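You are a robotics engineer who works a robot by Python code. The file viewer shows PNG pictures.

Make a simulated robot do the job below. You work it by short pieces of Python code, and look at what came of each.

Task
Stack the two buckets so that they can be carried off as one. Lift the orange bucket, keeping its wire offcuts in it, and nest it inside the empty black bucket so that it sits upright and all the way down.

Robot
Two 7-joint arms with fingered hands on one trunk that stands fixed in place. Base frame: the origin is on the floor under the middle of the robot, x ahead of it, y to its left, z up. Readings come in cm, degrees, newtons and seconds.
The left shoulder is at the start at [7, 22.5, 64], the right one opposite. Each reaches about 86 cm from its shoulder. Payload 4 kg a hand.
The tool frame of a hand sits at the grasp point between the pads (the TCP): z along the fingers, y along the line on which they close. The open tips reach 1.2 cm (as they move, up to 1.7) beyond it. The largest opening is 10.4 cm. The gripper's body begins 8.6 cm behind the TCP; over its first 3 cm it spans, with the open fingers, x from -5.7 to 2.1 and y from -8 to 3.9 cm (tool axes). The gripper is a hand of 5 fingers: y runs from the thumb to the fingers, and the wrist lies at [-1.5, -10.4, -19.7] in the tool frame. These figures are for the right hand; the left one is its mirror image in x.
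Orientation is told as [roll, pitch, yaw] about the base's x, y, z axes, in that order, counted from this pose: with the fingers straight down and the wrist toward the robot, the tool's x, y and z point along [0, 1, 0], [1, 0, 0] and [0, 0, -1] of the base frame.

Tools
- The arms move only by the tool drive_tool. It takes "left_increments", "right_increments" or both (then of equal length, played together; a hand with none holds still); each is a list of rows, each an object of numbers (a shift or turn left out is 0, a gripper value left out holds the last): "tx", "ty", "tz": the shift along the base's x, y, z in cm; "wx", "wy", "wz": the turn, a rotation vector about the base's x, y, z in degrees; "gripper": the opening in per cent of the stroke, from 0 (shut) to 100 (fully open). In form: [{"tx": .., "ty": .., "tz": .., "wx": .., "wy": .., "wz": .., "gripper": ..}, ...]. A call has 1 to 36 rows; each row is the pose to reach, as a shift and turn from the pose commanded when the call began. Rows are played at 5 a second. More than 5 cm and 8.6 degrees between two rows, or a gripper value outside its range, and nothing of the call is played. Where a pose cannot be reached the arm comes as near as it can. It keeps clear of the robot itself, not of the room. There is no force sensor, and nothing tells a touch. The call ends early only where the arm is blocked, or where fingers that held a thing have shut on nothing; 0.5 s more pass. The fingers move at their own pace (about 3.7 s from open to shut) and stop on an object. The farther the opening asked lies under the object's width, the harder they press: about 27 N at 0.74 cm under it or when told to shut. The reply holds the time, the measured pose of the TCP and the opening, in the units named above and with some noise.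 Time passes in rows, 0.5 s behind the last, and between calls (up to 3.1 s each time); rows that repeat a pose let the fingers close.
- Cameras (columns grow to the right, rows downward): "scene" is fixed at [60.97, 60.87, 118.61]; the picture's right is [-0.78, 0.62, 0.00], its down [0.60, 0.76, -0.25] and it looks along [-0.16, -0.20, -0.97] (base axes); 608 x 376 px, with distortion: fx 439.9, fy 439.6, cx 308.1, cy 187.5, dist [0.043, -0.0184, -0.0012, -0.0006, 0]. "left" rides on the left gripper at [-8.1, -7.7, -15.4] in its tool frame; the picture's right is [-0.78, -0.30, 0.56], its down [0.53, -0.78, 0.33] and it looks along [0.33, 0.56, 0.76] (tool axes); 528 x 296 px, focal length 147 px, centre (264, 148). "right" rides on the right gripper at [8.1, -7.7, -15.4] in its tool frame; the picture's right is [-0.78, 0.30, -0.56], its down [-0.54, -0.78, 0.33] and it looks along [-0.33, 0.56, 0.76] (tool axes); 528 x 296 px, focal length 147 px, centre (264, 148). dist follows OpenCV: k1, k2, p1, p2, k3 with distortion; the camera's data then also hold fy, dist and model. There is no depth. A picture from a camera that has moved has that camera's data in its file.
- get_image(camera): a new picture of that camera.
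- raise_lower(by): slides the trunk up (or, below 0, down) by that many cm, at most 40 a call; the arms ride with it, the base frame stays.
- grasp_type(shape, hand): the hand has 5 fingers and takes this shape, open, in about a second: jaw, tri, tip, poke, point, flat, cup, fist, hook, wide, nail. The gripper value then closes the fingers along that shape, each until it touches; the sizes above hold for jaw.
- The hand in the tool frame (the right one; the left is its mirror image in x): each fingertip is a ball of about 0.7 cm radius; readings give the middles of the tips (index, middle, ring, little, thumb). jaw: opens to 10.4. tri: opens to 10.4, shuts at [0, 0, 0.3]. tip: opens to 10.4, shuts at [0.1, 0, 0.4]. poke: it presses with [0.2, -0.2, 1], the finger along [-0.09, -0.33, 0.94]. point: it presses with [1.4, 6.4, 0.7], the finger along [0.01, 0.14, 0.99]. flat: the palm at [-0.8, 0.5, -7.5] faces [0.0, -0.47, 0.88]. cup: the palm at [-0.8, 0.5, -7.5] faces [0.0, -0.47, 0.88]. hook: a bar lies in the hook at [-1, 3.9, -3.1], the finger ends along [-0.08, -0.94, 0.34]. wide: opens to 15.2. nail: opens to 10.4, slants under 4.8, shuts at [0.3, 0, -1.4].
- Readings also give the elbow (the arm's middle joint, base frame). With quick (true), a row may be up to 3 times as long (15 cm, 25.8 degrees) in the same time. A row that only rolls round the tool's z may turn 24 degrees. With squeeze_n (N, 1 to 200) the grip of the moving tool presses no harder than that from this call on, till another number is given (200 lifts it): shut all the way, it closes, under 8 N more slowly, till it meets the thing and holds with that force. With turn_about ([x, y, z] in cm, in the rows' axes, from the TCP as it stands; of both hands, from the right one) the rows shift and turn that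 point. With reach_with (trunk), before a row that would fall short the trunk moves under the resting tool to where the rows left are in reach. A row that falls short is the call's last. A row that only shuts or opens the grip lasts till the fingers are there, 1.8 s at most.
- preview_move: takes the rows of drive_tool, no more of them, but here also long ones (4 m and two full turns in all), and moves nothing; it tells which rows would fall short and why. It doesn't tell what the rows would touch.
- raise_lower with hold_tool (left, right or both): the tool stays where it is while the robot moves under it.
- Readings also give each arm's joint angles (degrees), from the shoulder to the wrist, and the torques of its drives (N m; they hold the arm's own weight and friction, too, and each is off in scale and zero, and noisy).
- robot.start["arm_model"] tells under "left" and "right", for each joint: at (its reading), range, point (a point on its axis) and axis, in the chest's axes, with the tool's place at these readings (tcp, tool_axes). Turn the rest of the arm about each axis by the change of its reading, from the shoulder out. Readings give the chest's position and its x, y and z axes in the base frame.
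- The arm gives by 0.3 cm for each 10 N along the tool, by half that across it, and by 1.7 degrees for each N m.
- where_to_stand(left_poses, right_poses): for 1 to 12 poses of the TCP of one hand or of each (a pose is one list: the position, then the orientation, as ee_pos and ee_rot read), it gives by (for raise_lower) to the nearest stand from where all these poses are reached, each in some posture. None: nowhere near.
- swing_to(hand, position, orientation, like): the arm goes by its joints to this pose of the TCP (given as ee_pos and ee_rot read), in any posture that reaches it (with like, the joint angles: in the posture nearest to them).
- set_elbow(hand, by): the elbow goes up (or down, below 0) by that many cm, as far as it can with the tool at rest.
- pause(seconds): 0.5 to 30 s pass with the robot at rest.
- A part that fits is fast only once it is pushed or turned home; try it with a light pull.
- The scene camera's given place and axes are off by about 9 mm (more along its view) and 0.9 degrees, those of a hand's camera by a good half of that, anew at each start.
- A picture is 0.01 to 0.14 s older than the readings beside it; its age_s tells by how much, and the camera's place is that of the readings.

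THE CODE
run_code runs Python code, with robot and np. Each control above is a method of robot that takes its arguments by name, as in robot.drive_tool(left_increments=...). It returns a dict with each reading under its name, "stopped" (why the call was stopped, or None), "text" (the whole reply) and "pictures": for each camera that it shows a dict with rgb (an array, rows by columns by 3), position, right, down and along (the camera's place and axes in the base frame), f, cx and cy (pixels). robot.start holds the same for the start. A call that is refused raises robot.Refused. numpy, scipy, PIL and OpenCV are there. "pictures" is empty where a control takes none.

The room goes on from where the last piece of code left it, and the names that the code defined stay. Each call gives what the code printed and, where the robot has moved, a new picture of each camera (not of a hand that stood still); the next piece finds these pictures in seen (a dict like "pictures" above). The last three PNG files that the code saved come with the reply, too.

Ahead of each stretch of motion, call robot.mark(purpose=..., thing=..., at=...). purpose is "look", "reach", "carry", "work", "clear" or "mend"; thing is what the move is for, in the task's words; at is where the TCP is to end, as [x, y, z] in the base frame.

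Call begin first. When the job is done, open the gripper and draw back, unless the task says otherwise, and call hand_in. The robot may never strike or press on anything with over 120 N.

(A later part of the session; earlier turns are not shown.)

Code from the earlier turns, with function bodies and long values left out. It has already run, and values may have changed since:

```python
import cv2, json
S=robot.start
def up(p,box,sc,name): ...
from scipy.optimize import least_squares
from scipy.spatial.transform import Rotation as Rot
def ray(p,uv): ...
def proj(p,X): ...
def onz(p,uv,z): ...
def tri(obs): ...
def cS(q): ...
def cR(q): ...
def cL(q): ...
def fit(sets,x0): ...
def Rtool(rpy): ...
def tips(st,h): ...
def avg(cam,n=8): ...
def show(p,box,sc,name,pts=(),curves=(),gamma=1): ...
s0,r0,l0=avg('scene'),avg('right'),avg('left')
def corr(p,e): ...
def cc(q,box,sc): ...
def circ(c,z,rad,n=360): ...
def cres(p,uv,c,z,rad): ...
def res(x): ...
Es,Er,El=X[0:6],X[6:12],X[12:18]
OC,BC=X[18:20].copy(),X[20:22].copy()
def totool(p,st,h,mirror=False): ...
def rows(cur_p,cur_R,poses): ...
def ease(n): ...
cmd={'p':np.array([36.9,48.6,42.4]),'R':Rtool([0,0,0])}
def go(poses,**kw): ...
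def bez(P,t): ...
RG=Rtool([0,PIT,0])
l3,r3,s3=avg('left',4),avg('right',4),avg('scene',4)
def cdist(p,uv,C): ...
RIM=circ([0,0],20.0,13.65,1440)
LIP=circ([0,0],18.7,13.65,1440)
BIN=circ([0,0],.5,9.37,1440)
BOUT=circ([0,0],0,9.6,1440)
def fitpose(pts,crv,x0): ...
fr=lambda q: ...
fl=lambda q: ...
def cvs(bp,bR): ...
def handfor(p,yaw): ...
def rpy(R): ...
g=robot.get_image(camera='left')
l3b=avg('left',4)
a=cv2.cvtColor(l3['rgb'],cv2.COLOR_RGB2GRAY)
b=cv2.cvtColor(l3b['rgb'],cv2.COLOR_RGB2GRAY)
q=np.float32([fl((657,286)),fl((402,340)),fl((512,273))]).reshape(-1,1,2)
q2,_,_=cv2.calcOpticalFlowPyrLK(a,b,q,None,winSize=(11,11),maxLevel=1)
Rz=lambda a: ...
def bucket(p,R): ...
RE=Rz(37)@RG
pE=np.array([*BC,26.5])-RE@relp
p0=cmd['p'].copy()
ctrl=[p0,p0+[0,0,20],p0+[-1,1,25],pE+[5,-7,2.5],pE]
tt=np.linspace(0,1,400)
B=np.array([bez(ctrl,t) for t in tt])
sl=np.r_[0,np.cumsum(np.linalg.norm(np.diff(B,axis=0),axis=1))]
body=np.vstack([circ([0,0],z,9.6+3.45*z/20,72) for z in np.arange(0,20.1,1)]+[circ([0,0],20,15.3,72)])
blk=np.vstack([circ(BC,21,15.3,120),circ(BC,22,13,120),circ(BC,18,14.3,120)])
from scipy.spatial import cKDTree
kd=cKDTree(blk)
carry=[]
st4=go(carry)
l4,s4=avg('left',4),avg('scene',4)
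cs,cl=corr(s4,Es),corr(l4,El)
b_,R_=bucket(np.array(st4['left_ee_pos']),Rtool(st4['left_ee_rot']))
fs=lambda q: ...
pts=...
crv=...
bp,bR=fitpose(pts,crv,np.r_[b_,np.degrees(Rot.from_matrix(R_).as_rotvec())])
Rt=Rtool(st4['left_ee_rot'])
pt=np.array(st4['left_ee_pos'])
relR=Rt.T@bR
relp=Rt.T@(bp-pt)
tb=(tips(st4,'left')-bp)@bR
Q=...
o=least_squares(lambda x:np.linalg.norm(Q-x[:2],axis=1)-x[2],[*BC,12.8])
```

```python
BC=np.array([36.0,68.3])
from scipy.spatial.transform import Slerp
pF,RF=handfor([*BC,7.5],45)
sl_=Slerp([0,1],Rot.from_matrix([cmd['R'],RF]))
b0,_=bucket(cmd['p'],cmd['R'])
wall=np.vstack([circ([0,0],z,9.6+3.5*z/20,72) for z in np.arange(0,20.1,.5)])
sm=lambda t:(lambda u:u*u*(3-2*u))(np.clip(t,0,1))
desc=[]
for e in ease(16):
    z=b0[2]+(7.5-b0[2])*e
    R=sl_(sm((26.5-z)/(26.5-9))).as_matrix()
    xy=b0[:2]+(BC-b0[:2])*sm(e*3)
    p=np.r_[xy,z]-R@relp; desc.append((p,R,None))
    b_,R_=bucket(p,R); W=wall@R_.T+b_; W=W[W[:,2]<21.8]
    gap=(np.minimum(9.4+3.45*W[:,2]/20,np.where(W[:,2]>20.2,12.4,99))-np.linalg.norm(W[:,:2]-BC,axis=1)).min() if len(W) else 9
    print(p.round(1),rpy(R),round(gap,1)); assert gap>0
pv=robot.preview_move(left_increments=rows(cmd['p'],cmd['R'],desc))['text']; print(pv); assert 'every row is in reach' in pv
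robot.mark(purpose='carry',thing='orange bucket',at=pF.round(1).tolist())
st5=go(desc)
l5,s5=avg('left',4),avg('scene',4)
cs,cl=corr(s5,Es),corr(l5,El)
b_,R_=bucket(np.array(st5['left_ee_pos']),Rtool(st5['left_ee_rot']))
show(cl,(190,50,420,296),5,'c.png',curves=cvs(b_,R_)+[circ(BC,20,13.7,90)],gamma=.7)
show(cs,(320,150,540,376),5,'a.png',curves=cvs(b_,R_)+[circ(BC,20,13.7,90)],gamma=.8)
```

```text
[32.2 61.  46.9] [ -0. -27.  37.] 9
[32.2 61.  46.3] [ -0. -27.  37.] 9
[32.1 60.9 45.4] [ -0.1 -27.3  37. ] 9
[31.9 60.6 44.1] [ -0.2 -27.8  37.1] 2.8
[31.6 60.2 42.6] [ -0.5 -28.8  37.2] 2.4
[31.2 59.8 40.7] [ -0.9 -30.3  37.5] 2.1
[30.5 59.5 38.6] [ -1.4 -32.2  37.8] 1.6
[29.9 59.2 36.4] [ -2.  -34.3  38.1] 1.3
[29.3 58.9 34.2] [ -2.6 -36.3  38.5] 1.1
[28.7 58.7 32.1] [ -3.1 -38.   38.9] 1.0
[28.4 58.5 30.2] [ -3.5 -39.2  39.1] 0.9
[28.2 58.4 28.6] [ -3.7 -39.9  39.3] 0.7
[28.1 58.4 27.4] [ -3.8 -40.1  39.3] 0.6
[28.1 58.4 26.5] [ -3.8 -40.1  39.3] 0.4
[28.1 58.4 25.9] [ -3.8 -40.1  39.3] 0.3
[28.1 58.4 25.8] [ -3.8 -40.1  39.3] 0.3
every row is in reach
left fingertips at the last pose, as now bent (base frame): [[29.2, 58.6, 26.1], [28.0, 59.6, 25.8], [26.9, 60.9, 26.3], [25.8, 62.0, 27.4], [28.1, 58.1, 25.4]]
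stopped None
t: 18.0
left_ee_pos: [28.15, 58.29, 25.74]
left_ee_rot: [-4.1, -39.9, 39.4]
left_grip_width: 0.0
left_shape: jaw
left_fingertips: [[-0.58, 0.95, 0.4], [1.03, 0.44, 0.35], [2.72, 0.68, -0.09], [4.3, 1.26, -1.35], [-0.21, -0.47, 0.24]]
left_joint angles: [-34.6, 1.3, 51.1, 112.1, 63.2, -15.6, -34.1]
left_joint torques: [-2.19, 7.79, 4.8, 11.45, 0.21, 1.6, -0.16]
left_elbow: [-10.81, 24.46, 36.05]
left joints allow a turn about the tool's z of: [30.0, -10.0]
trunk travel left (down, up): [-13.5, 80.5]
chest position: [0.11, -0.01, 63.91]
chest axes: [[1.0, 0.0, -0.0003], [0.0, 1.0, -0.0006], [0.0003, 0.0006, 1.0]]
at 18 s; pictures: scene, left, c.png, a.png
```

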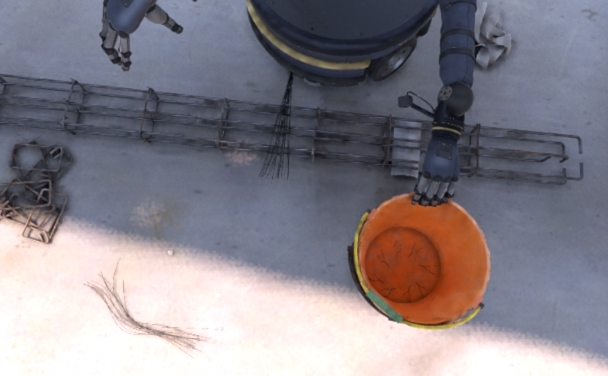

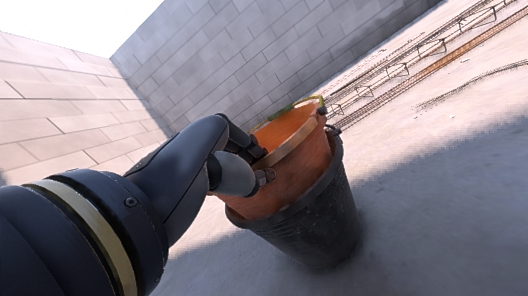

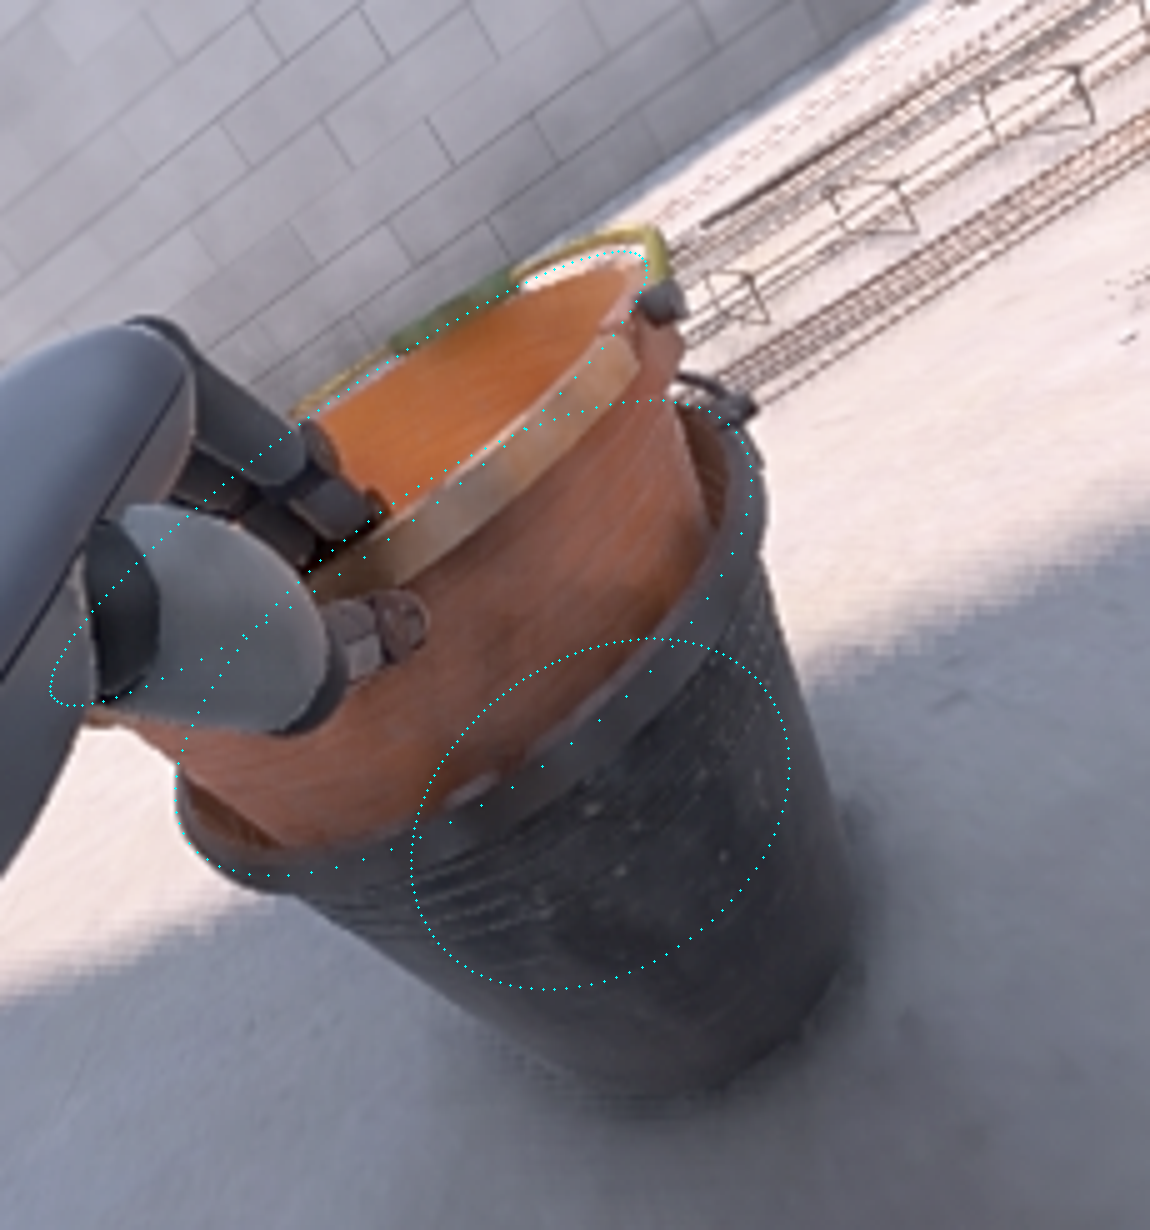

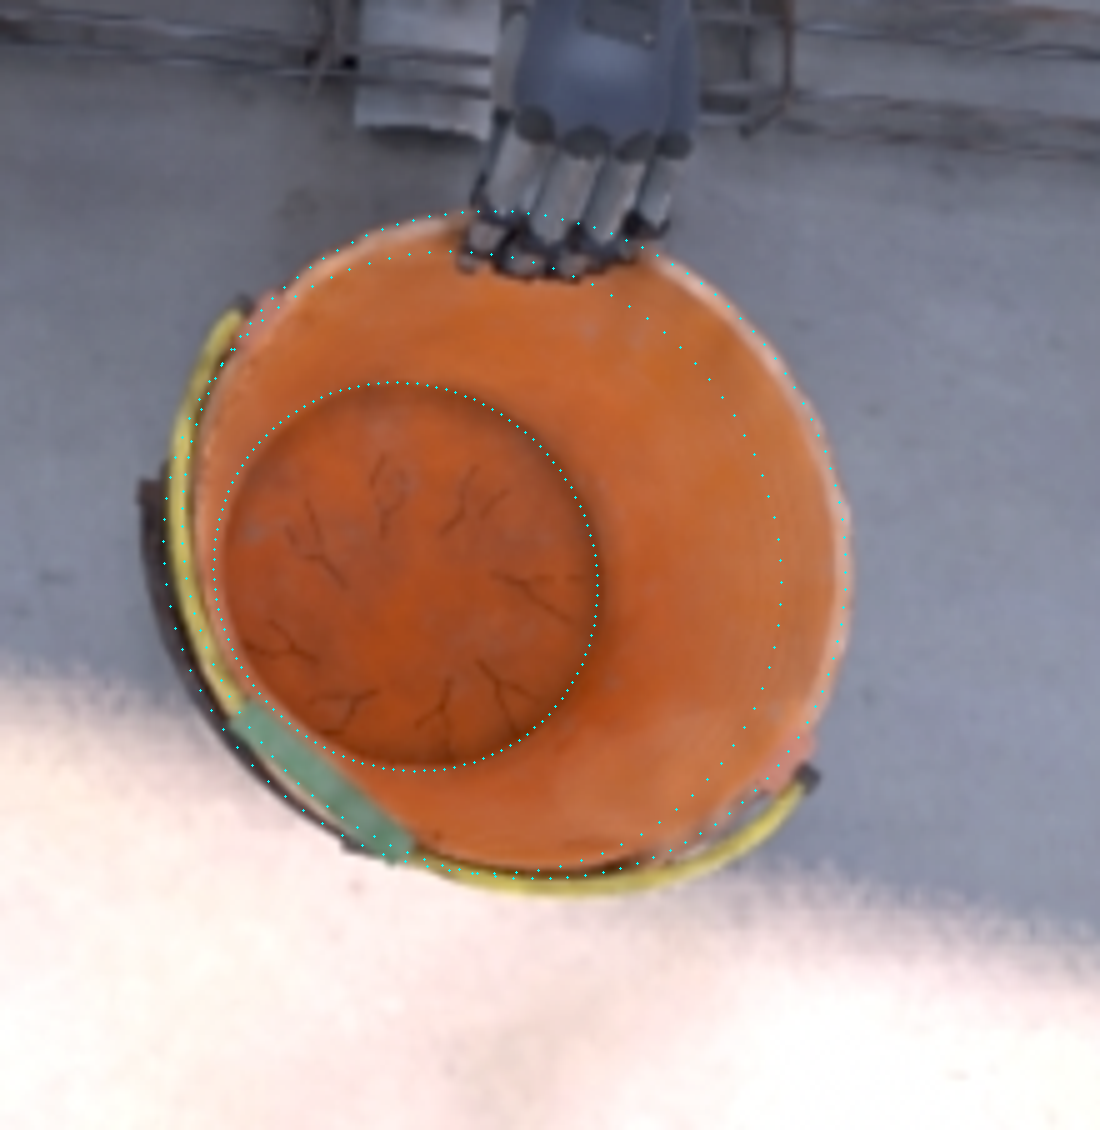

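```python
p0=cmd['p'].copy(); p1=p0+[0,0,-4.0]
ps=[(p0+(p1-p0)*t,cmd['R'],None) for t in ease(6)]
pv=robot.preview_move(left_increments=rows(cmd['p'],cmd['R'],ps))['text']; print(pv); assert 'every row is in reach' in pv
robot.mark(purpose='carry',thing='orange bucket',at=p1.round(1).tolist())
st6=go(ps)
l6,s6=avg('left',4),avg('scene',4)
cs,cl=corr(s6,Es),corr(l6,El)
b_,R_=bucket(np.array(st6['left_ee_pos']),Rtool(st6['left_ee_rot'])); print(b_)
show(cl,(190,80,370,240),7,'c.png',curves=cvs(b_,R_)[:1]+[circ(BC,20,13.7,90)],gamma=.6)
show(cs,(320,150,540,376),5,'a.png',curves=cvs(b_,R_)+[circ(BC,20,13.7,90)],gamma=.8)
```

```text
every row is in reach
left fingertips at the last pose, as now bent (base frame): [[29.2, 58.5, 22.1], [28.0, 59.7, 21.8], [26.9, 60.9, 22.2], [25.6, 62.0, 23.4], [28.1, 58.1, 21.3]]
stopped None
t: 21.9
left_ee_pos: [28.07, 58.29, 21.97]
left_ee_rot: [-3.5, -40.1, 39.4]
left_grip_width: 0.0
left_shape: jaw
left_fingertips: [[-0.58, 0.95, 0.4], [1.03, 0.44, 0.35], [2.72, 0.68, -0.09], [4.2, 1.25, -1.34], [-0.14, -0.38, 0.25]]
left_joint angles: [-41.4, 9.3, 40.1, 105.3, 149.9, 0.8, -114.9]
left_joint torques: [-4.29, 5.38, 3.14, 6.97, -0.16, -0.5, -0.18]
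left_elbow: [-13.13, 29.03, 38.72]
left joints allow a turn about the tool's z of: [260.0, -60.0]
trunk travel left (down, up): [-13.4, 80.6]
chest position: [-0.08, -0.08, 63.88]
chest axes: [[1.0, 0.0, 0.0003], [0.0, 1.0, 0.0004], [-0.0003, -0.0004, 1.0]]
[35.86103332 68.27352204  3.72109963]
at 22 s; pictures: scene, left, c.png, a.png
```

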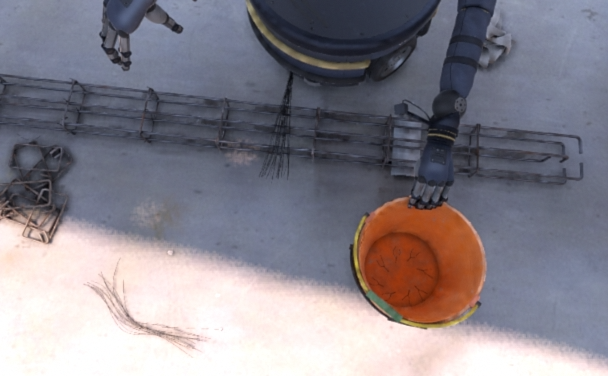

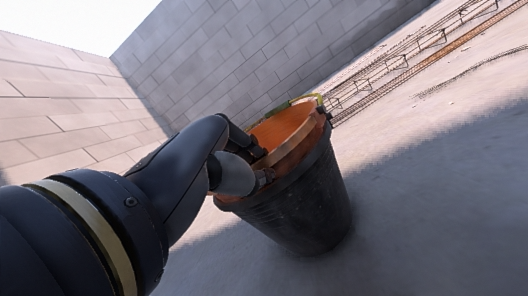

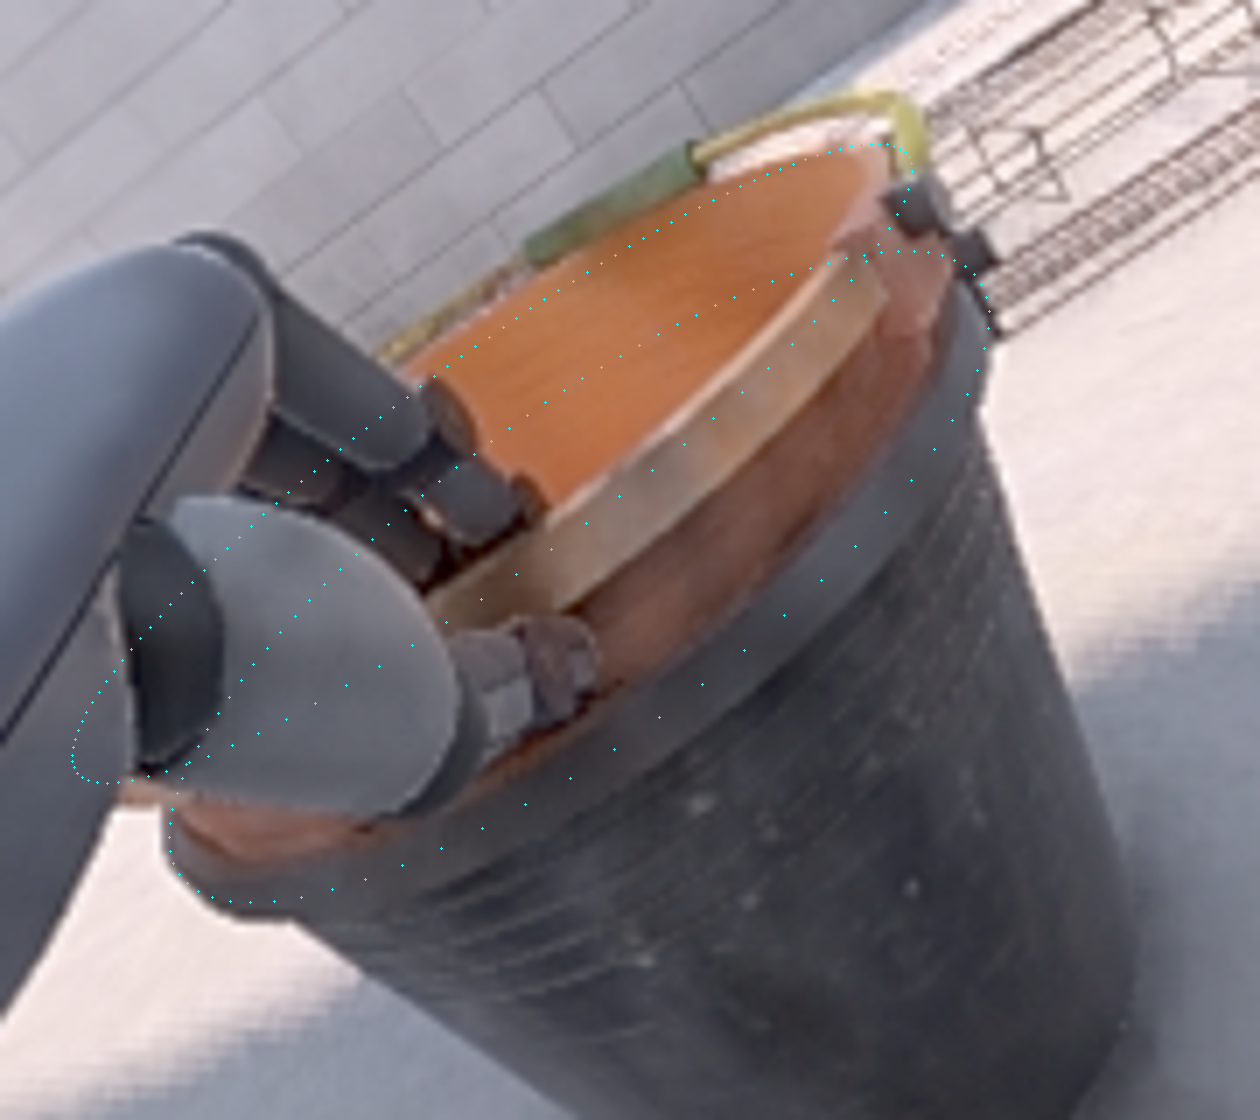

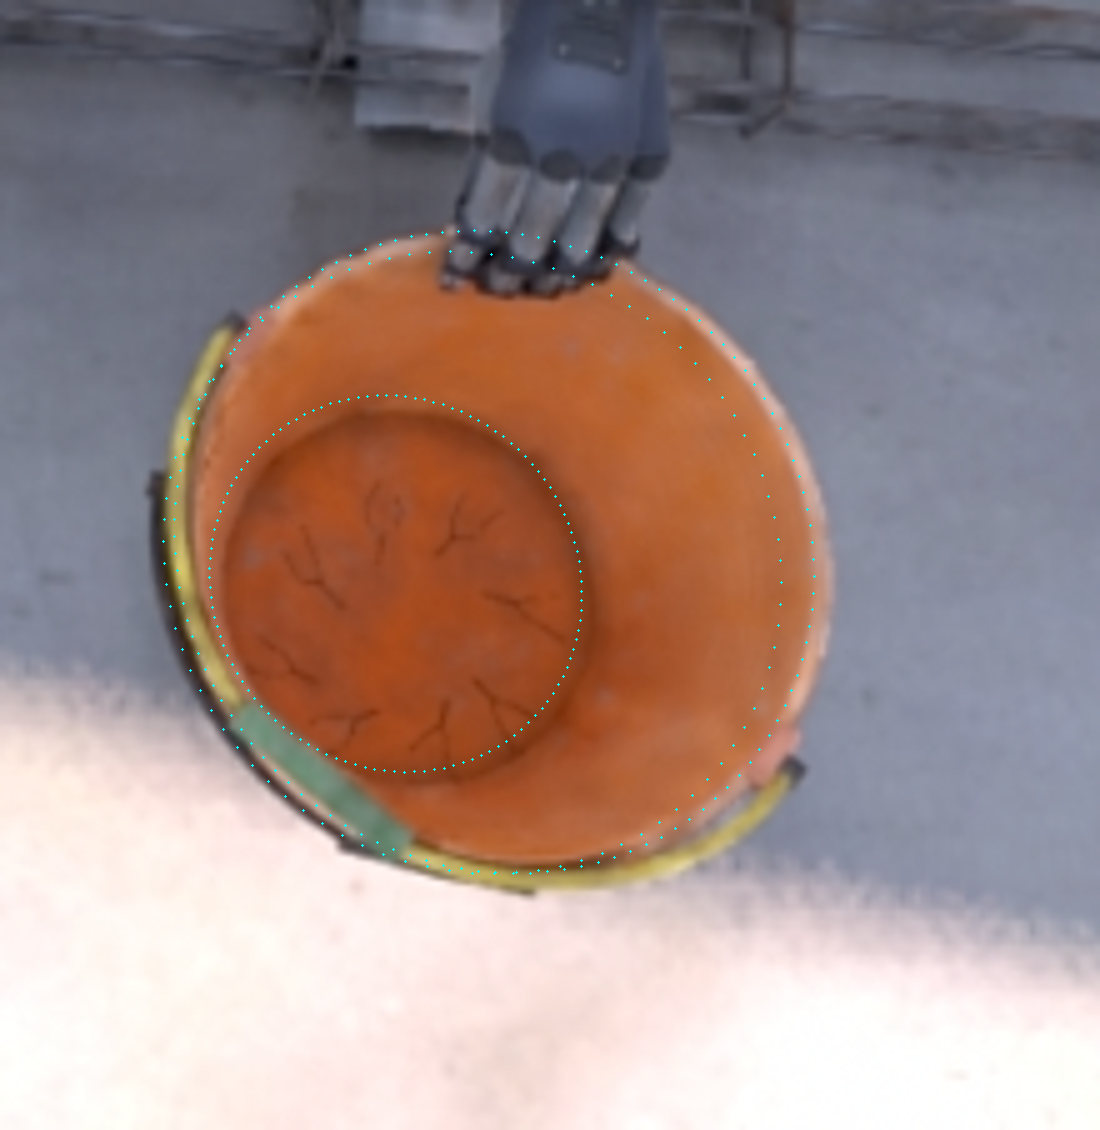

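```python
p0=cmd['p'].copy(); out=np.r_[p0[:2]-BC,0]; out/=np.linalg.norm(out)
ps=[]
for i in range(1,11):
    ps.append((p0+[0,0,0.15+0.11*max(0,i-1)]+out*0.08*max(0,i-4),cmd['R'],4*i))
robot.mark(purpose='clear',thing='orange bucket',at=ps[-1][0].round(1).tolist())
st7=go(ps)
l7,s7=avg('left',6),avg('scene',6)
cs,cl=corr(s7,Es),corr(l7,El)
show(cl,(190,80,370,270),6,'c.png',curves=[circ(BC,20,13.7,90)],gamma=.6)
show(cs,(330,180,510,350),6,'a.png',gamma=.7)
```

```text
stopped None
t: 24.4
left_ee_pos: [27.9, 58.06, 23.03]
left_ee_rot: [-3.7, -40.0, 39.4]
left_grip_width: 4.16
left_shape: jaw
left_fingertips: [[-0.64, 2.67, 0.34], [1.19, 2.77, 0.4], [2.65, 2.86, 0.04], [4.15, 3.02, -1.09], [0.02, -2.94, 0.34]]
left_joint angles: [-43.2, 9.6, 39.9, 107.9, 149.6, 2.4, -113.4]
left_joint torques: [-4.12, 6.34, 4.71, 8.1, -0.05, -0.6, -0.05]
left_elbow: [-13.88, 29.31, 39.34]
left joints allow a turn about the tool's z of: [260.0, -80.0]
trunk travel left (down, up): [-13.4, 80.6]
chest position: [-0.06, -0.05, 63.88]
chest axes: [[1.0, 0.0, -0.0001], [0.0, 1.0, -0.0002], [0.0001, 0.0002, 1.0]]
at 24 s; pictures: scene, left, c.png, a.png
```

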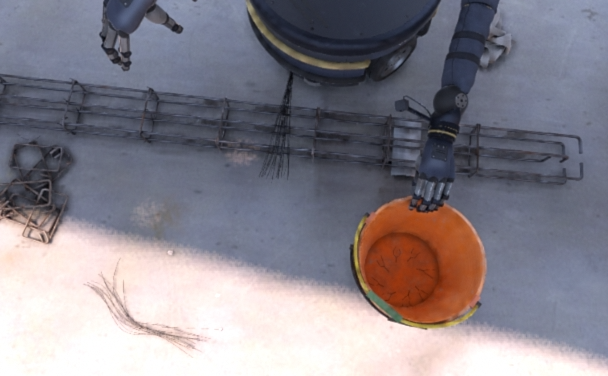

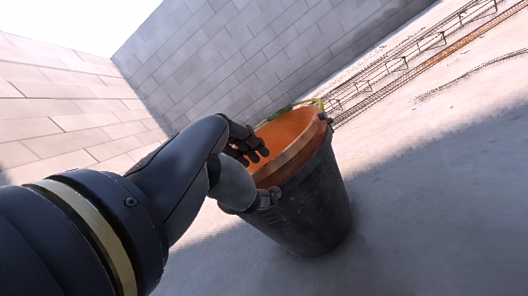

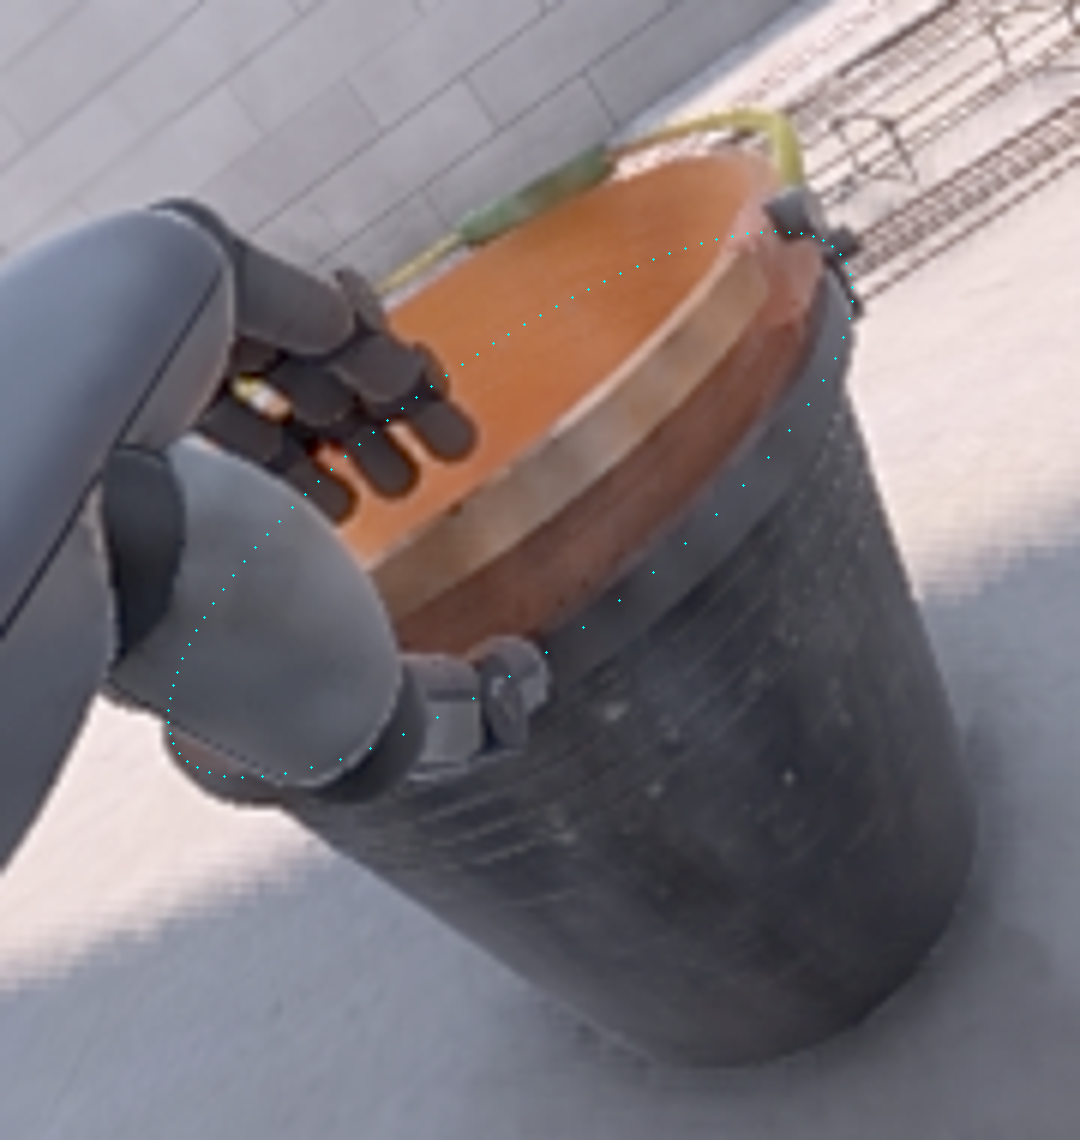

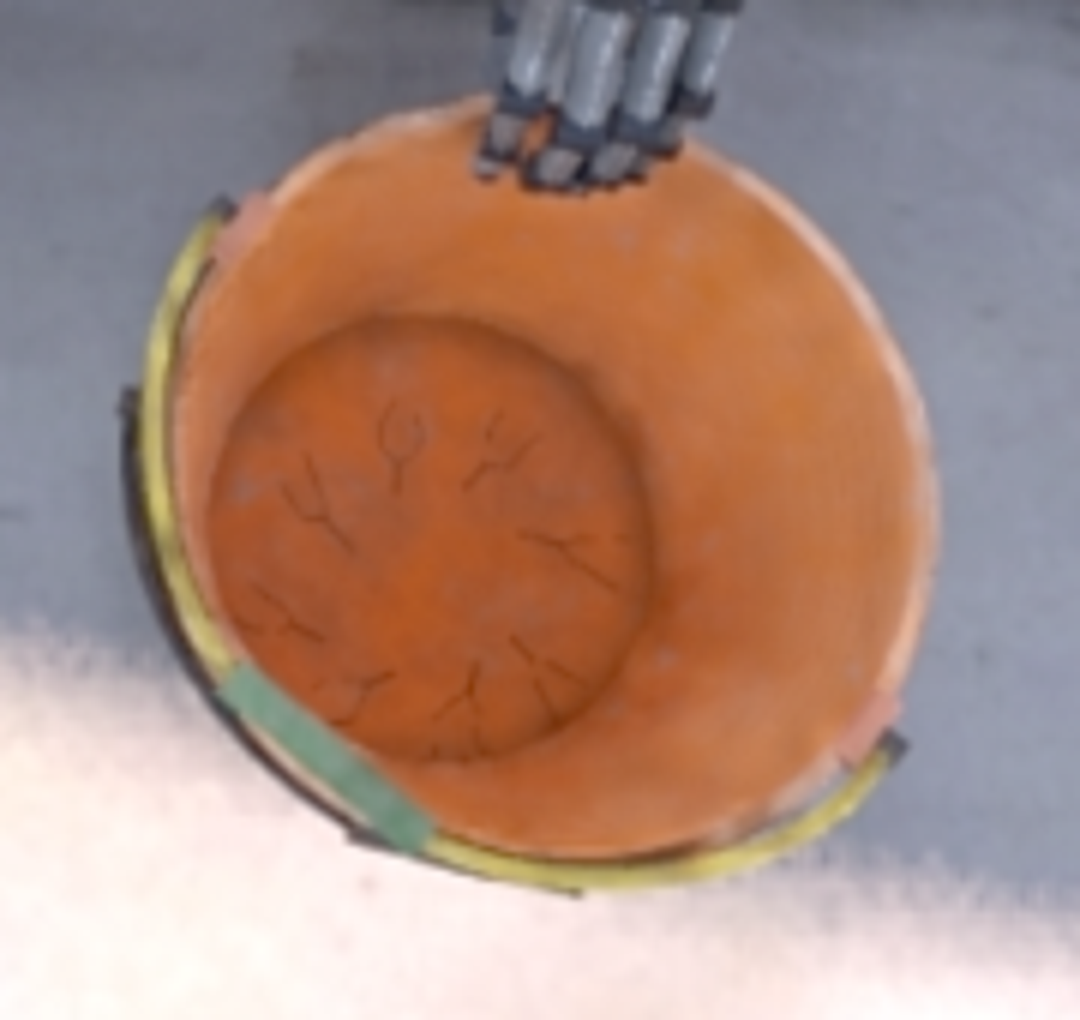

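```python
fs=lambda q:cc(q,(330,180),6); fl7=lambda q:cc(q,(190,80),6)
pts=[(cs,0,fs((893,745))),(cs,1,fs((222,209))),(cs,3,fs((428,840))),(cs,4,fs((230,675))),(cl,1,fl7((795,212))),(cl,3,fl7((463,236))),(cl,4,fl7((607,160)))]
crv=[(cs,fs([(480,95),(390,117),(310,157),(730,158),(820,235),(895,345),(935,460),(938,560),(918,650)]),RIM),
     (cs,fs([(420,314),(310,345),(235,425),(208,530),(430,764),(540,735),(620,660),(655,550),(630,430),(540,342)]),BIN),
     (cl,fl7([(400,622),(500,556),(600,478),(700,385),(750,318)]),LIP)]
bp,bR=fitpose(pts,crv,[36,68.3,3.7,0,0,45])
print('black pivot',onz(cs,fs((128,400)),20.3),'grip outer corners now',onz(cs,fs([(350,838),(580,896)]),21).round(2))
c0=corr(s0,Es); f0=lambda q:cc(q,(325,130),6)
print('black pivot before',onz(c0,f0([(150,710),(932,855)]),20.3),'grip corners before',onz(c0,f0([(382,1140),(617,1184),(390,1100),(623,1143)]),21).round(2))
show(cl,(265,90,345,200),12,'c.png',gamma=.55)
show(corr(l6,El),(205,150,305,225),12,'b.png',gamma=.55)
show(c0,(370,290,450,340),14,'a.png',gamma=.5)
```

```text
bottom [35.68 69.14  4.12] rpy [ 1.  -1.5 46.6] tilt 1.8 rim c [35.56 68.51 24.11] rms 0.62
black pivot [[45.13279627 57.32953807 20.3       ]] grip outer corners now [[49.02 74.12 21.  ]
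 [43.94 80.6  21.  ]]
black pivot before [[45.60579407 57.43038284 20.3       ]
 [26.46675113 79.25846205 20.3       ]] grip corners before [[49.01 74.22 21.  ]
 [43.47 80.46 21.  ]
 [47.89 73.37 21.  ]
 [42.37 79.58 21.  ]]
at 24 s; pictures: c.png, b.png, a.png
```

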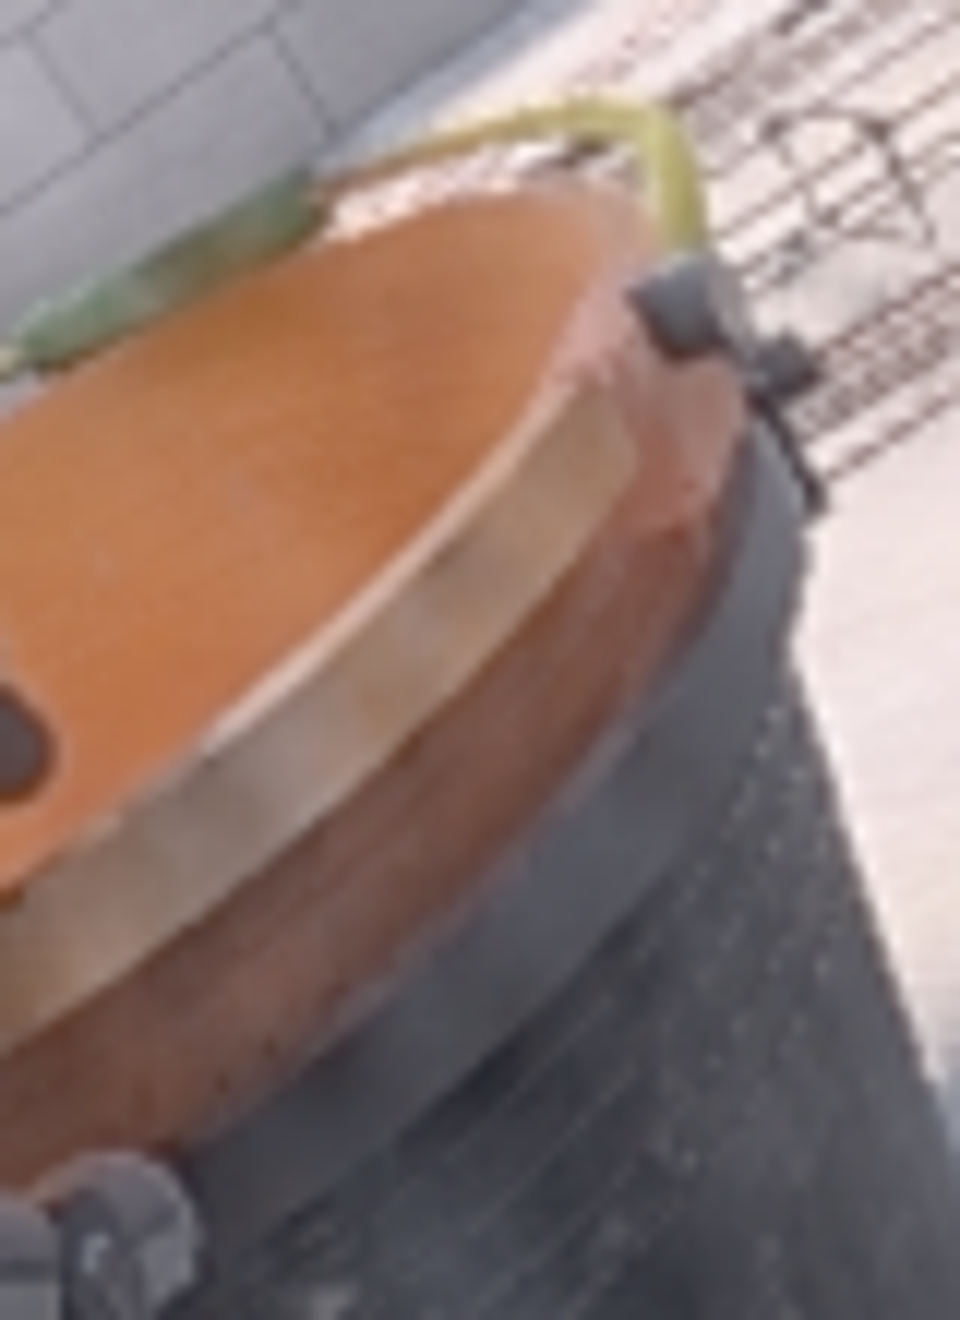

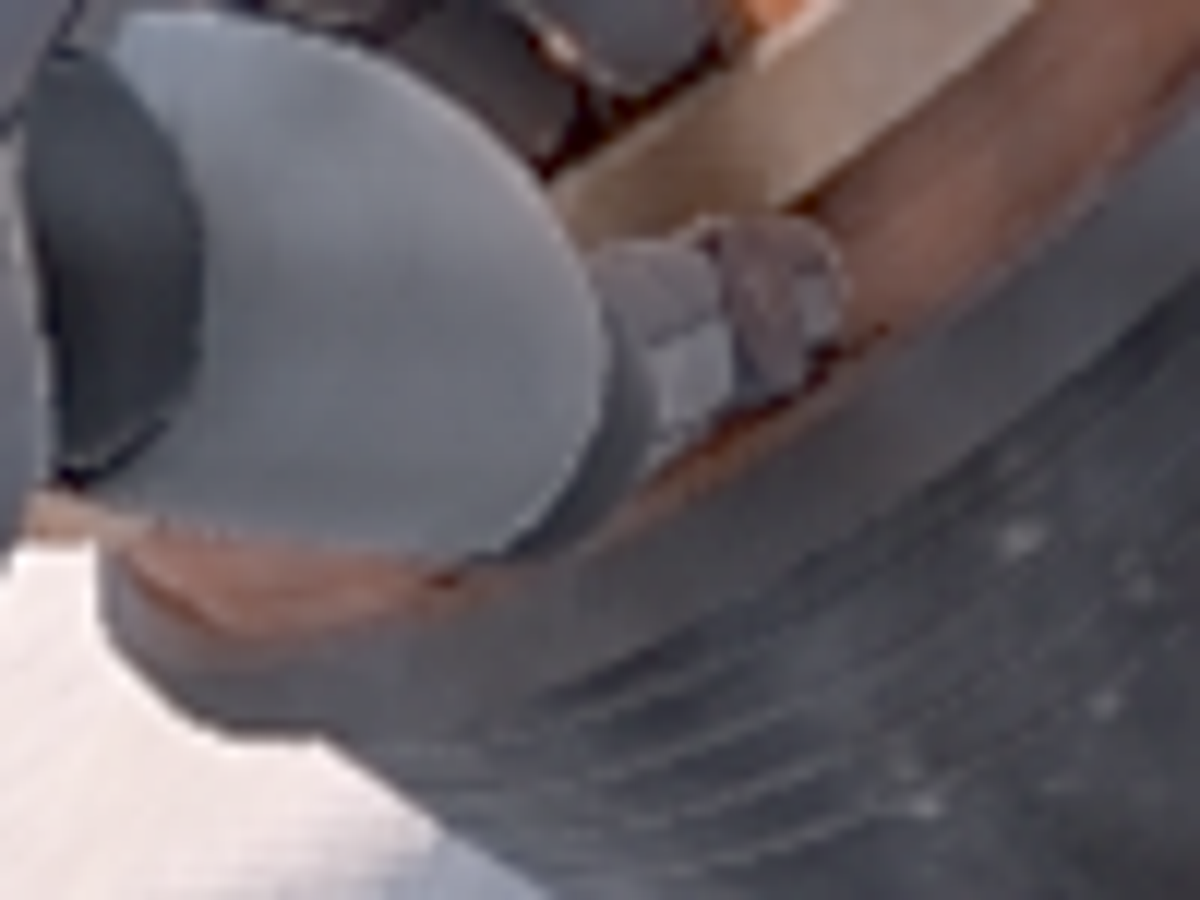

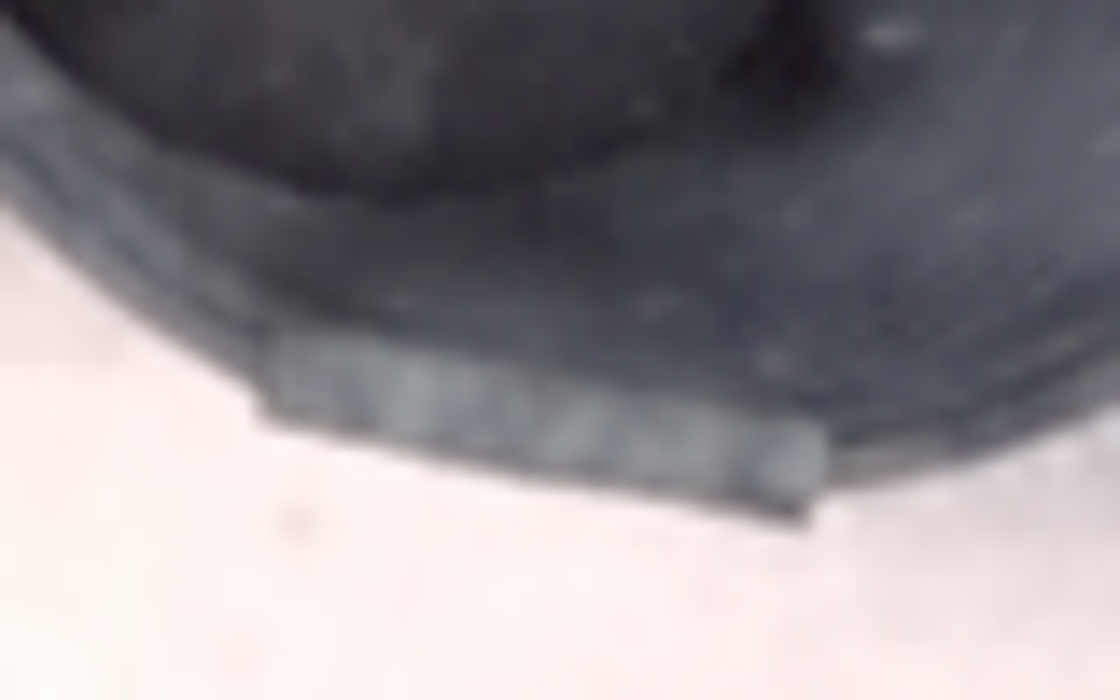

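```python
bp7,bR7=bp.copy(),bR.copy()
rc=bp+bR@[0,0,20.1]
def rimpt(deg,rad=13.4):
    d=np.array([np.cos(np.radians(deg)),np.sin(np.radians(deg)),0])*rad; n=bR[:,2]; d[2]=-(d@n)/n[2]; return rc+d
tgt=rimpt(78); print('rim point',tgt.round(2))
RP=Rtool([0,-12,70]); ft=np.array(st7['left_fingertips'])
mid=(ft[0]+ft[1])/2
pC=tgt+[0,0,0.7]-RP@mid; pH=pC+[0,0,1.5]; print('contact TCP',pC.round(2))
p0=cmd['p'].copy()
ctrl=[p0,p0+[-.5,-.6,8],p0+[-1,-1,10],pH+[-1,-3,5],pH]
B=np.array([bez(ctrl,t) for t in tt]); sl=np.r_[0,np.cumsum(np.linalg.norm(np.diff(B,axis=0),axis=1))]
sl_=Slerp([0,1],Rot.from_matrix([cmd['R'],RP]))
ring=np.vstack([C@bR.T+bp for C in (RIM,LIP,circ([0,0],20.1,13.0,720))]); kd=cKDTree(ring)
over=[]
for e in ease(14):
    p=bez(ctrl,np.interp(e*sl[-1],sl,tt)); R=sl_(e).as_matrix(); over.append((p,R,None))
    print(p.round(1),rpy(R),(kd.query(p+ft@R.T)[0]-.7).round(1))
print(robot.preview_move(left_increments=rows(cmd['p'],cmd['R'],over))['text'])
```

```text
rim point [38.34 81.62 24.64]
contact TCP [37.66 78.95 25.14]
[27.8 58.  23.3] [ -3.9 -39.7  39.8] [1.4 2.  2.1 2.1 1.2]
[27.7 57.9 24.4] [ -4.  -38.7  41.1] [2.  2.4 2.6 2.9 0.9]
[27.7 57.9 26.2] [ -4.2 -37.   43.1] [3.5 3.7 3.8 4.3 1.1]
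[27.8 58.4 28.5] [ -4.4 -34.7  45.7] [5.8 5.8 6.  6.6 2.5]
[28.7 60.3 30.4] [ -4.4 -32.   48.7] [8.3 8.3 8.3 8.7 4. ]
[30.1 63.1 31.1] [ -4.3 -29.   52. ] [10.7 10.3 10.   9.9  5.5]
[31.6 66.2 31.1] [ -3.9 -25.8  55.3] [12.8 11.5 10.7 10.3  7.5]
[33.1 69.2 30.8] [ -3.3 -22.7  58.6] [11.8 10.5  9.7  9.6  9.7]
[34.5 72.  30.2] [ -2.6 -19.7  61.7] [ 9.   8.2  7.8  8.1 10.6]
[35.7 74.5 29.5] [ -1.9 -17.1  64.5] [6.4 5.9 5.8 6.5 9.3]
[36.6 76.6 28.6] [ -1.1 -14.9  66.8] [4.3 4.  4.1 5.1 7.3]
[37.3 78.  27.7] [ -0.5 -13.3  68.5] [2.8 2.6 3.  4.1 5.7]
[37.6 78.7 26.9] [ -0.1 -12.3  69.6] [1.9 1.8 2.3 3.5 4.8]
[37.7 78.9 26.6] [  0. -12.  70.] [1.5 1.6 2.  3.2 4.5]
left hand would fall short: row 7, 8, 9, 10, 11, 12, 13, 14 (row 7: joint 1, 5 at its end (1 is at the shoulder); short by 3.5 cm and 5.0 degrees; another posture of the arm reaches the last pose; with reach_with the robot looks for a place from which the rows are in reach)
left fingertips at the last pose, as now bent (base frame): [[39.2, 81.3, 26.9], [37.6, 82.0, 26.9], [36.1, 82.5, 27.3], [34.6, 82.9, 28.5], [36.7, 76.3, 25.8]]
at 24 s; pictures: scene
```

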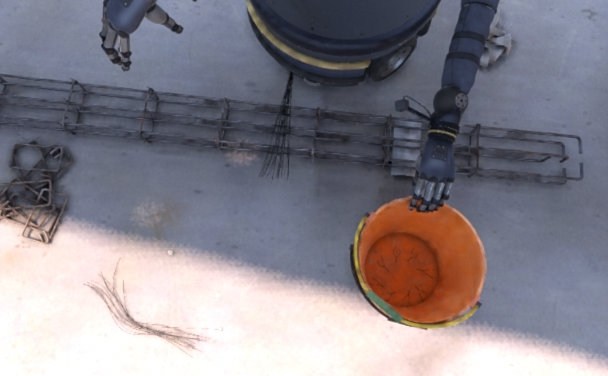

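```python
AM=S['arm_model']['left']
def fk(q):
    R=np.eye(3);t=np.zeros(3);axs=[];pts_=[]
    for a0,pt_,ax,qi in zip(AM['at'],AM['point'],AM['axis'],q):
        pt_=np.array(pt_);ax=np.array(ax)/np.linalg.norm(ax)
        axs.append(R@ax);pts_.append(R@pt_+t+[0,0,63.9])
        Ri=Rot.from_rotvec(ax*np.radians(qi-a0)).as_matrix()
        t=t+R@(pt_-Ri@pt_);R=R@Ri
    return R@np.array(AM['tcp'])+t+[0,0,63.9],R@np.array(AM['tool_axes']).T,np.array(axs),np.array(pts_)
q7=np.array(st7['left_joint angles']); p_,R_,axs,pts_=fk(q7); print(p_.round(1),rpy(R_)); print(axs.round(2)); print(pts_.round(1))
def plan(roll,pit,yaw,deg=78,lag=0.,n=14):
    RP=Rtool([roll,pit,yaw]); pC=rimpt(deg)+[0,0,0.7]-RP@mid; pH=pC+[0,0,1.5]
    ctrl=[p0,p0+[-.5,-.6,8],p0+[-1,-1,10],pH+[-1,-3,5],pH]
    B=np.array([bez(ctrl,t) for t in tt]); sl=np.r_[0,np.cumsum(np.linalg.norm(np.diff(B,axis=0),axis=1))]
    a0=rpy(cmd['R']); o=[]
    for e in ease(n):
        f=np.clip((e-lag)/(1-lag),0,1)
        o.append((bez(ctrl,np.interp(e*sl[-1],sl,tt)),Rtool([a0[0]+(roll-a0[0])*e,a0[1]+(pit-a0[1])*f,a0[2]+(yaw-a0[2])*e]),None))
    return o
for a in[(0,-12,40),(0,-12,25),(0,-12,90),(0,-25,40),(0,-25,70)]:
    print(a,robot.preview_move(left_increments=rows(cmd['p'],cmd['R'],plan(*a)))['text'].split('\n')[0])
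```

```text
[27.8 58.  23. ] [ -3.5 -40.1  39.3]
[[ 0.   -1.   -0.  ]
 [ 0.73  0.   -0.68]
 [ 0.67 -0.17  0.72]
 [ 0.38 -0.76 -0.53]
 [-0.81 -0.55  0.2 ]
 [-0.1   0.47  0.87]
 [-0.78 -0.58  0.22]]
[[  7.   15.5  63.9]
 [  7.   22.5  63.9]
 [  0.3  24.1  56.8]
 [-14.   29.3  39.3]
 [ -6.9  35.4  35.6]
 [ 10.2  47.   31.3]
 [ 14.5  50.2  30.1]]
(0, -12, 40) left hand would fall short: row 6, 7, 8, 9, 10, 11, 12, 13, 14 (row 6: joint 1, 5 at its end (1 is at the shoulder); short by 1.1 cm and 1.0 degrees; another posture of the arm reaches the last pose; with reach_with the robot looks for a place from which the rows are in reach)
(0, -12, 25) left hand would fall short: row 6, 7, 8, 9, 10, 11, 12, 13, 14 (row 6: joint 1, 5 at its end (1 is at the shoulder); short by 2.2 cm and 3.0 degrees; another posture of the arm reaches the last pose; with reach_with the robot looks for a place from which the rows are in reach)
(0, -12, 90) left hand would fall short: row 7, 8, 9, 10, 11, 12, 13, 14 (row 7: joint 1, 5 at its end (1 is at the shoulder); short by 3.5 cm and 7.0 degrees; another posture of the arm reaches the last pose; with reach_with the robot looks for a place from which the rows are in reach)
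(0, -25, 40) every row is in reach
(0, -25, 70) left hand would fall short: row 9, 10, 11, 12, 13, 14 (row 9: joint 1, 5 at its end (1 is at the shoulder); short by 3.2 cm and 4.0 degrees; another posture of the arm reaches the last pose; with reach_with the robot looks for a place from which the rows are in reach)
at 24 s; pictures: scene
```

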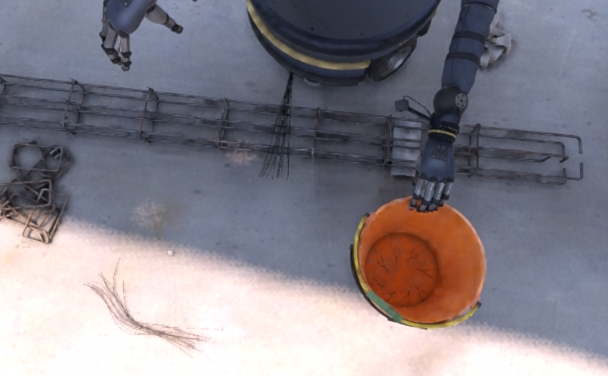

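```python
def simik(q,poses):
    q=q.copy();o=[];pp,RR=fk(q)[:2]
    for p,R,_ in poses:
        s_=Slerp([0,1],Rot.from_matrix([RR,R]))
        for u in np.linspace(.1,1,10):
            for _ in range(3):
                pc,Rc,ax,pt_=fk(q)
                e=np.r_[(pp+(p-pp)*u-pc)/100,Rot.from_matrix(s_(u).as_matrix()@Rc.T).as_rotvec()]
                J=np.r_[np.cross(ax,(pc-pt_)/100).T,ax.T]
                q+=np.degrees(J.T@np.linalg.solve(J@J.T+1e-5*np.eye(6),e))
        pp,RR=p,R;o.append(q.copy())
    return np.array(o)
def plan2(pit,yaw,dip,deg=78,n=16):
    RP=Rtool([0,pit,yaw]); pC=rimpt(deg)+[0,0,0.7]-RP@mid; pH=pC+[0,0,1.5]
    ctrl=[p0,p0+[-.5,-.6,8],p0+[-1,-1,10],pH+[-1,-3,5],pH]
    B=np.array([bez(ctrl,t) for t in tt]); sl=np.r_[0,np.cumsum(np.linalg.norm(np.diff(B,axis=0),axis=1))]
    a0=rpy(cmd['R']); a1=np.array([0,pit,yaw]); o=[]
    for e in ease(n):
        o.append((bez(ctrl,np.interp(e*sl[-1],sl,tt)),Rtool(bez([a0,a0+[0,0,-dip],a1+[0,0,-dip],a1],e)),None))
    return o
for a in[(-12,50,15),(-12,55,25),(-12,60,25),(-12,45,25)]:
    pl=plan2(*a)
    print(a,robot.preview_move(left_increments=rows(cmd['p'],cmd['R'],pl))['text'].split('\n')[0])
    print(simik(q7,pl)[1::2].round(0)); print(np.array([(kd.query(p+ft@R.T)[0]-.7).min() for p,R,_ in pl]).round(1),[rpy(R)[2] for p,R,_ in pl[1::2]])
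```

```text
(-12, 50, 15) left hand would fall short: row 7, 8, 9, 10, 11, 12, 13, 14, 15, 16 (row 7: joint 1, 5 at its end (1 is at the shoulder); short by 1.5 cm and 2.0 degrees; another posture of the arm reaches the last pose; with reach_with the robot looks for a place from which the rows are in reach)
[[ -46.   12.   40.  109.  151.    2. -112.]
 [ -54.   19.   41.  114.  156.    5. -108.]
 [ -64.   33.   44.  114.  165.   11. -103.]
 [ -74.   50.   49.  106.  177.   15.  -98.]
 [ -87.   66.   55.   95.  192.   17.  -95.]
 [ -97.   77.   60.   83.  207.   17.  -97.]
 [ -98.   84.   58.   73.  212.   16.  -95.]
 [ -98.   86.   56.   71.  211.   15.  -90.]]
[1.3 0.9 0.9 1.4 3.  4.2 5.6 7.2 8.6 8.2 6.3 4.7 3.3 2.4 1.8 1.5] [np.float64(37.7), np.float64(34.3), np.float64(32.1), np.float64(33.4), np.float64(38.0), np.float64(43.8), np.float64(48.3), np.float64(50.0)]
(-12, 55, 25) left hand would fall short: row 7, 8, 9, 10, 11, 12, 13, 14, 15, 16 (row 7: joint 1, 5 at its end (1 is at the shoulder); short by 1.9 cm and 3.0 degrees; another posture of the arm reaches the last pose; with reach_with the robot looks for a place from which the rows are in reach)
[[ -46.   12.   40.  109.  151.    1. -112.]
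 [ -55.   20.   41.  112.  156.    1. -108.]
 [ -66.   35.   46.  112.  164.    4. -101.]
 [ -77.   52.   50.  104.  173.    8.  -94.]
 [ -91.   67.   57.   94.  187.   13.  -89.]
 [-102.   78.   64.   83.  203.   17.  -91.]
 [-104.   84.   64.   75.  210.   20.  -89.]
 [-104.   87.   62.   72.  210.   21.  -85.]]
[1.3 0.9 0.9 1.4 3.  4.2 5.6 7.2 8.6 8.3 6.3 4.7 3.3 2.4 1.8 1.5] [np.float64(36.6), np.float64(30.8), np.float64(26.9), np.float64(28.4), np.float64(35.4), np.float64(44.7), np.float64(52.2), np.float64(55.0)]
(-12, 60, 25) left hand would fall short: row 7, 8, 9, 10, 11, 12, 13, 14, 15, 16 (row 7: joint 1, 5 at its end (1 is at the shoulder); short by 1.9 cm and 3.0 degrees; another posture of the arm reaches the last pose; with reach_with the robot looks for a place from which the rows are in reach)
[[ -46.   12.   40.  109.  151.    1. -112.]
 [ -55.   20.   41.  112.  156.    1. -108.]
 [ -65.   35.   45.  112.  164.    5. -101.]
 [ -76.   51.   50.  105.  175.   12.  -95.]
 [ -88.   67.   56.   96.  190.   19.  -91.]
 [ -94.   78.   59.   85.  205.   24.  -92.]
 [ -95.   85.   56.   76.  211.   27.  -87.]
 [ -95.   88.   55.   73.  211.   27.  -83.]]
[1.3 0.9 0.9 1.4 3.  4.2 5.6 7.3 8.8 8.3 6.4 4.7 3.3 2.4 1.8 1.5] [np.float64(36.6), np.float64(31.1), np.float64(28.0), np.float64(30.9), np.float64(39.3), np.float64(49.4), np.float64(57.2), np.float64(60.0)]
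(-12, 45, 25) every row is in reach
[[ -46.   12.   40.  109.  151.    1. -112.]
 [ -55.   21.   41.  112.  156.    0. -107.]
 [ -66.   36.   46.  110.  163.    0. -100.]
 [ -78.   52.   51.  101.  171.    1.  -93.]
 [ -93.   67.   58.   90.  180.    2.  -85.]
 [-113.   78.   71.   79.  190.    4.  -81.]
 [-128.   84.   82.   71.  202.    7.  -84.]
 [-128.   87.   82.   69.  204.    8.  -83.]]
[1.3 0.9 0.9 1.4 3.  4.2 5.6 7.1 8.4 8.3 6.3 4.6 3.3 2.4 1.8 1.5] [np.float64(36.6), np.float64(30.3), np.float64(24.6), np.float64(23.4), np.float64(27.7), np.float64(35.3), np.float64(42.2), np.float64(45.0)]
at 24 s; pictures: scene
```

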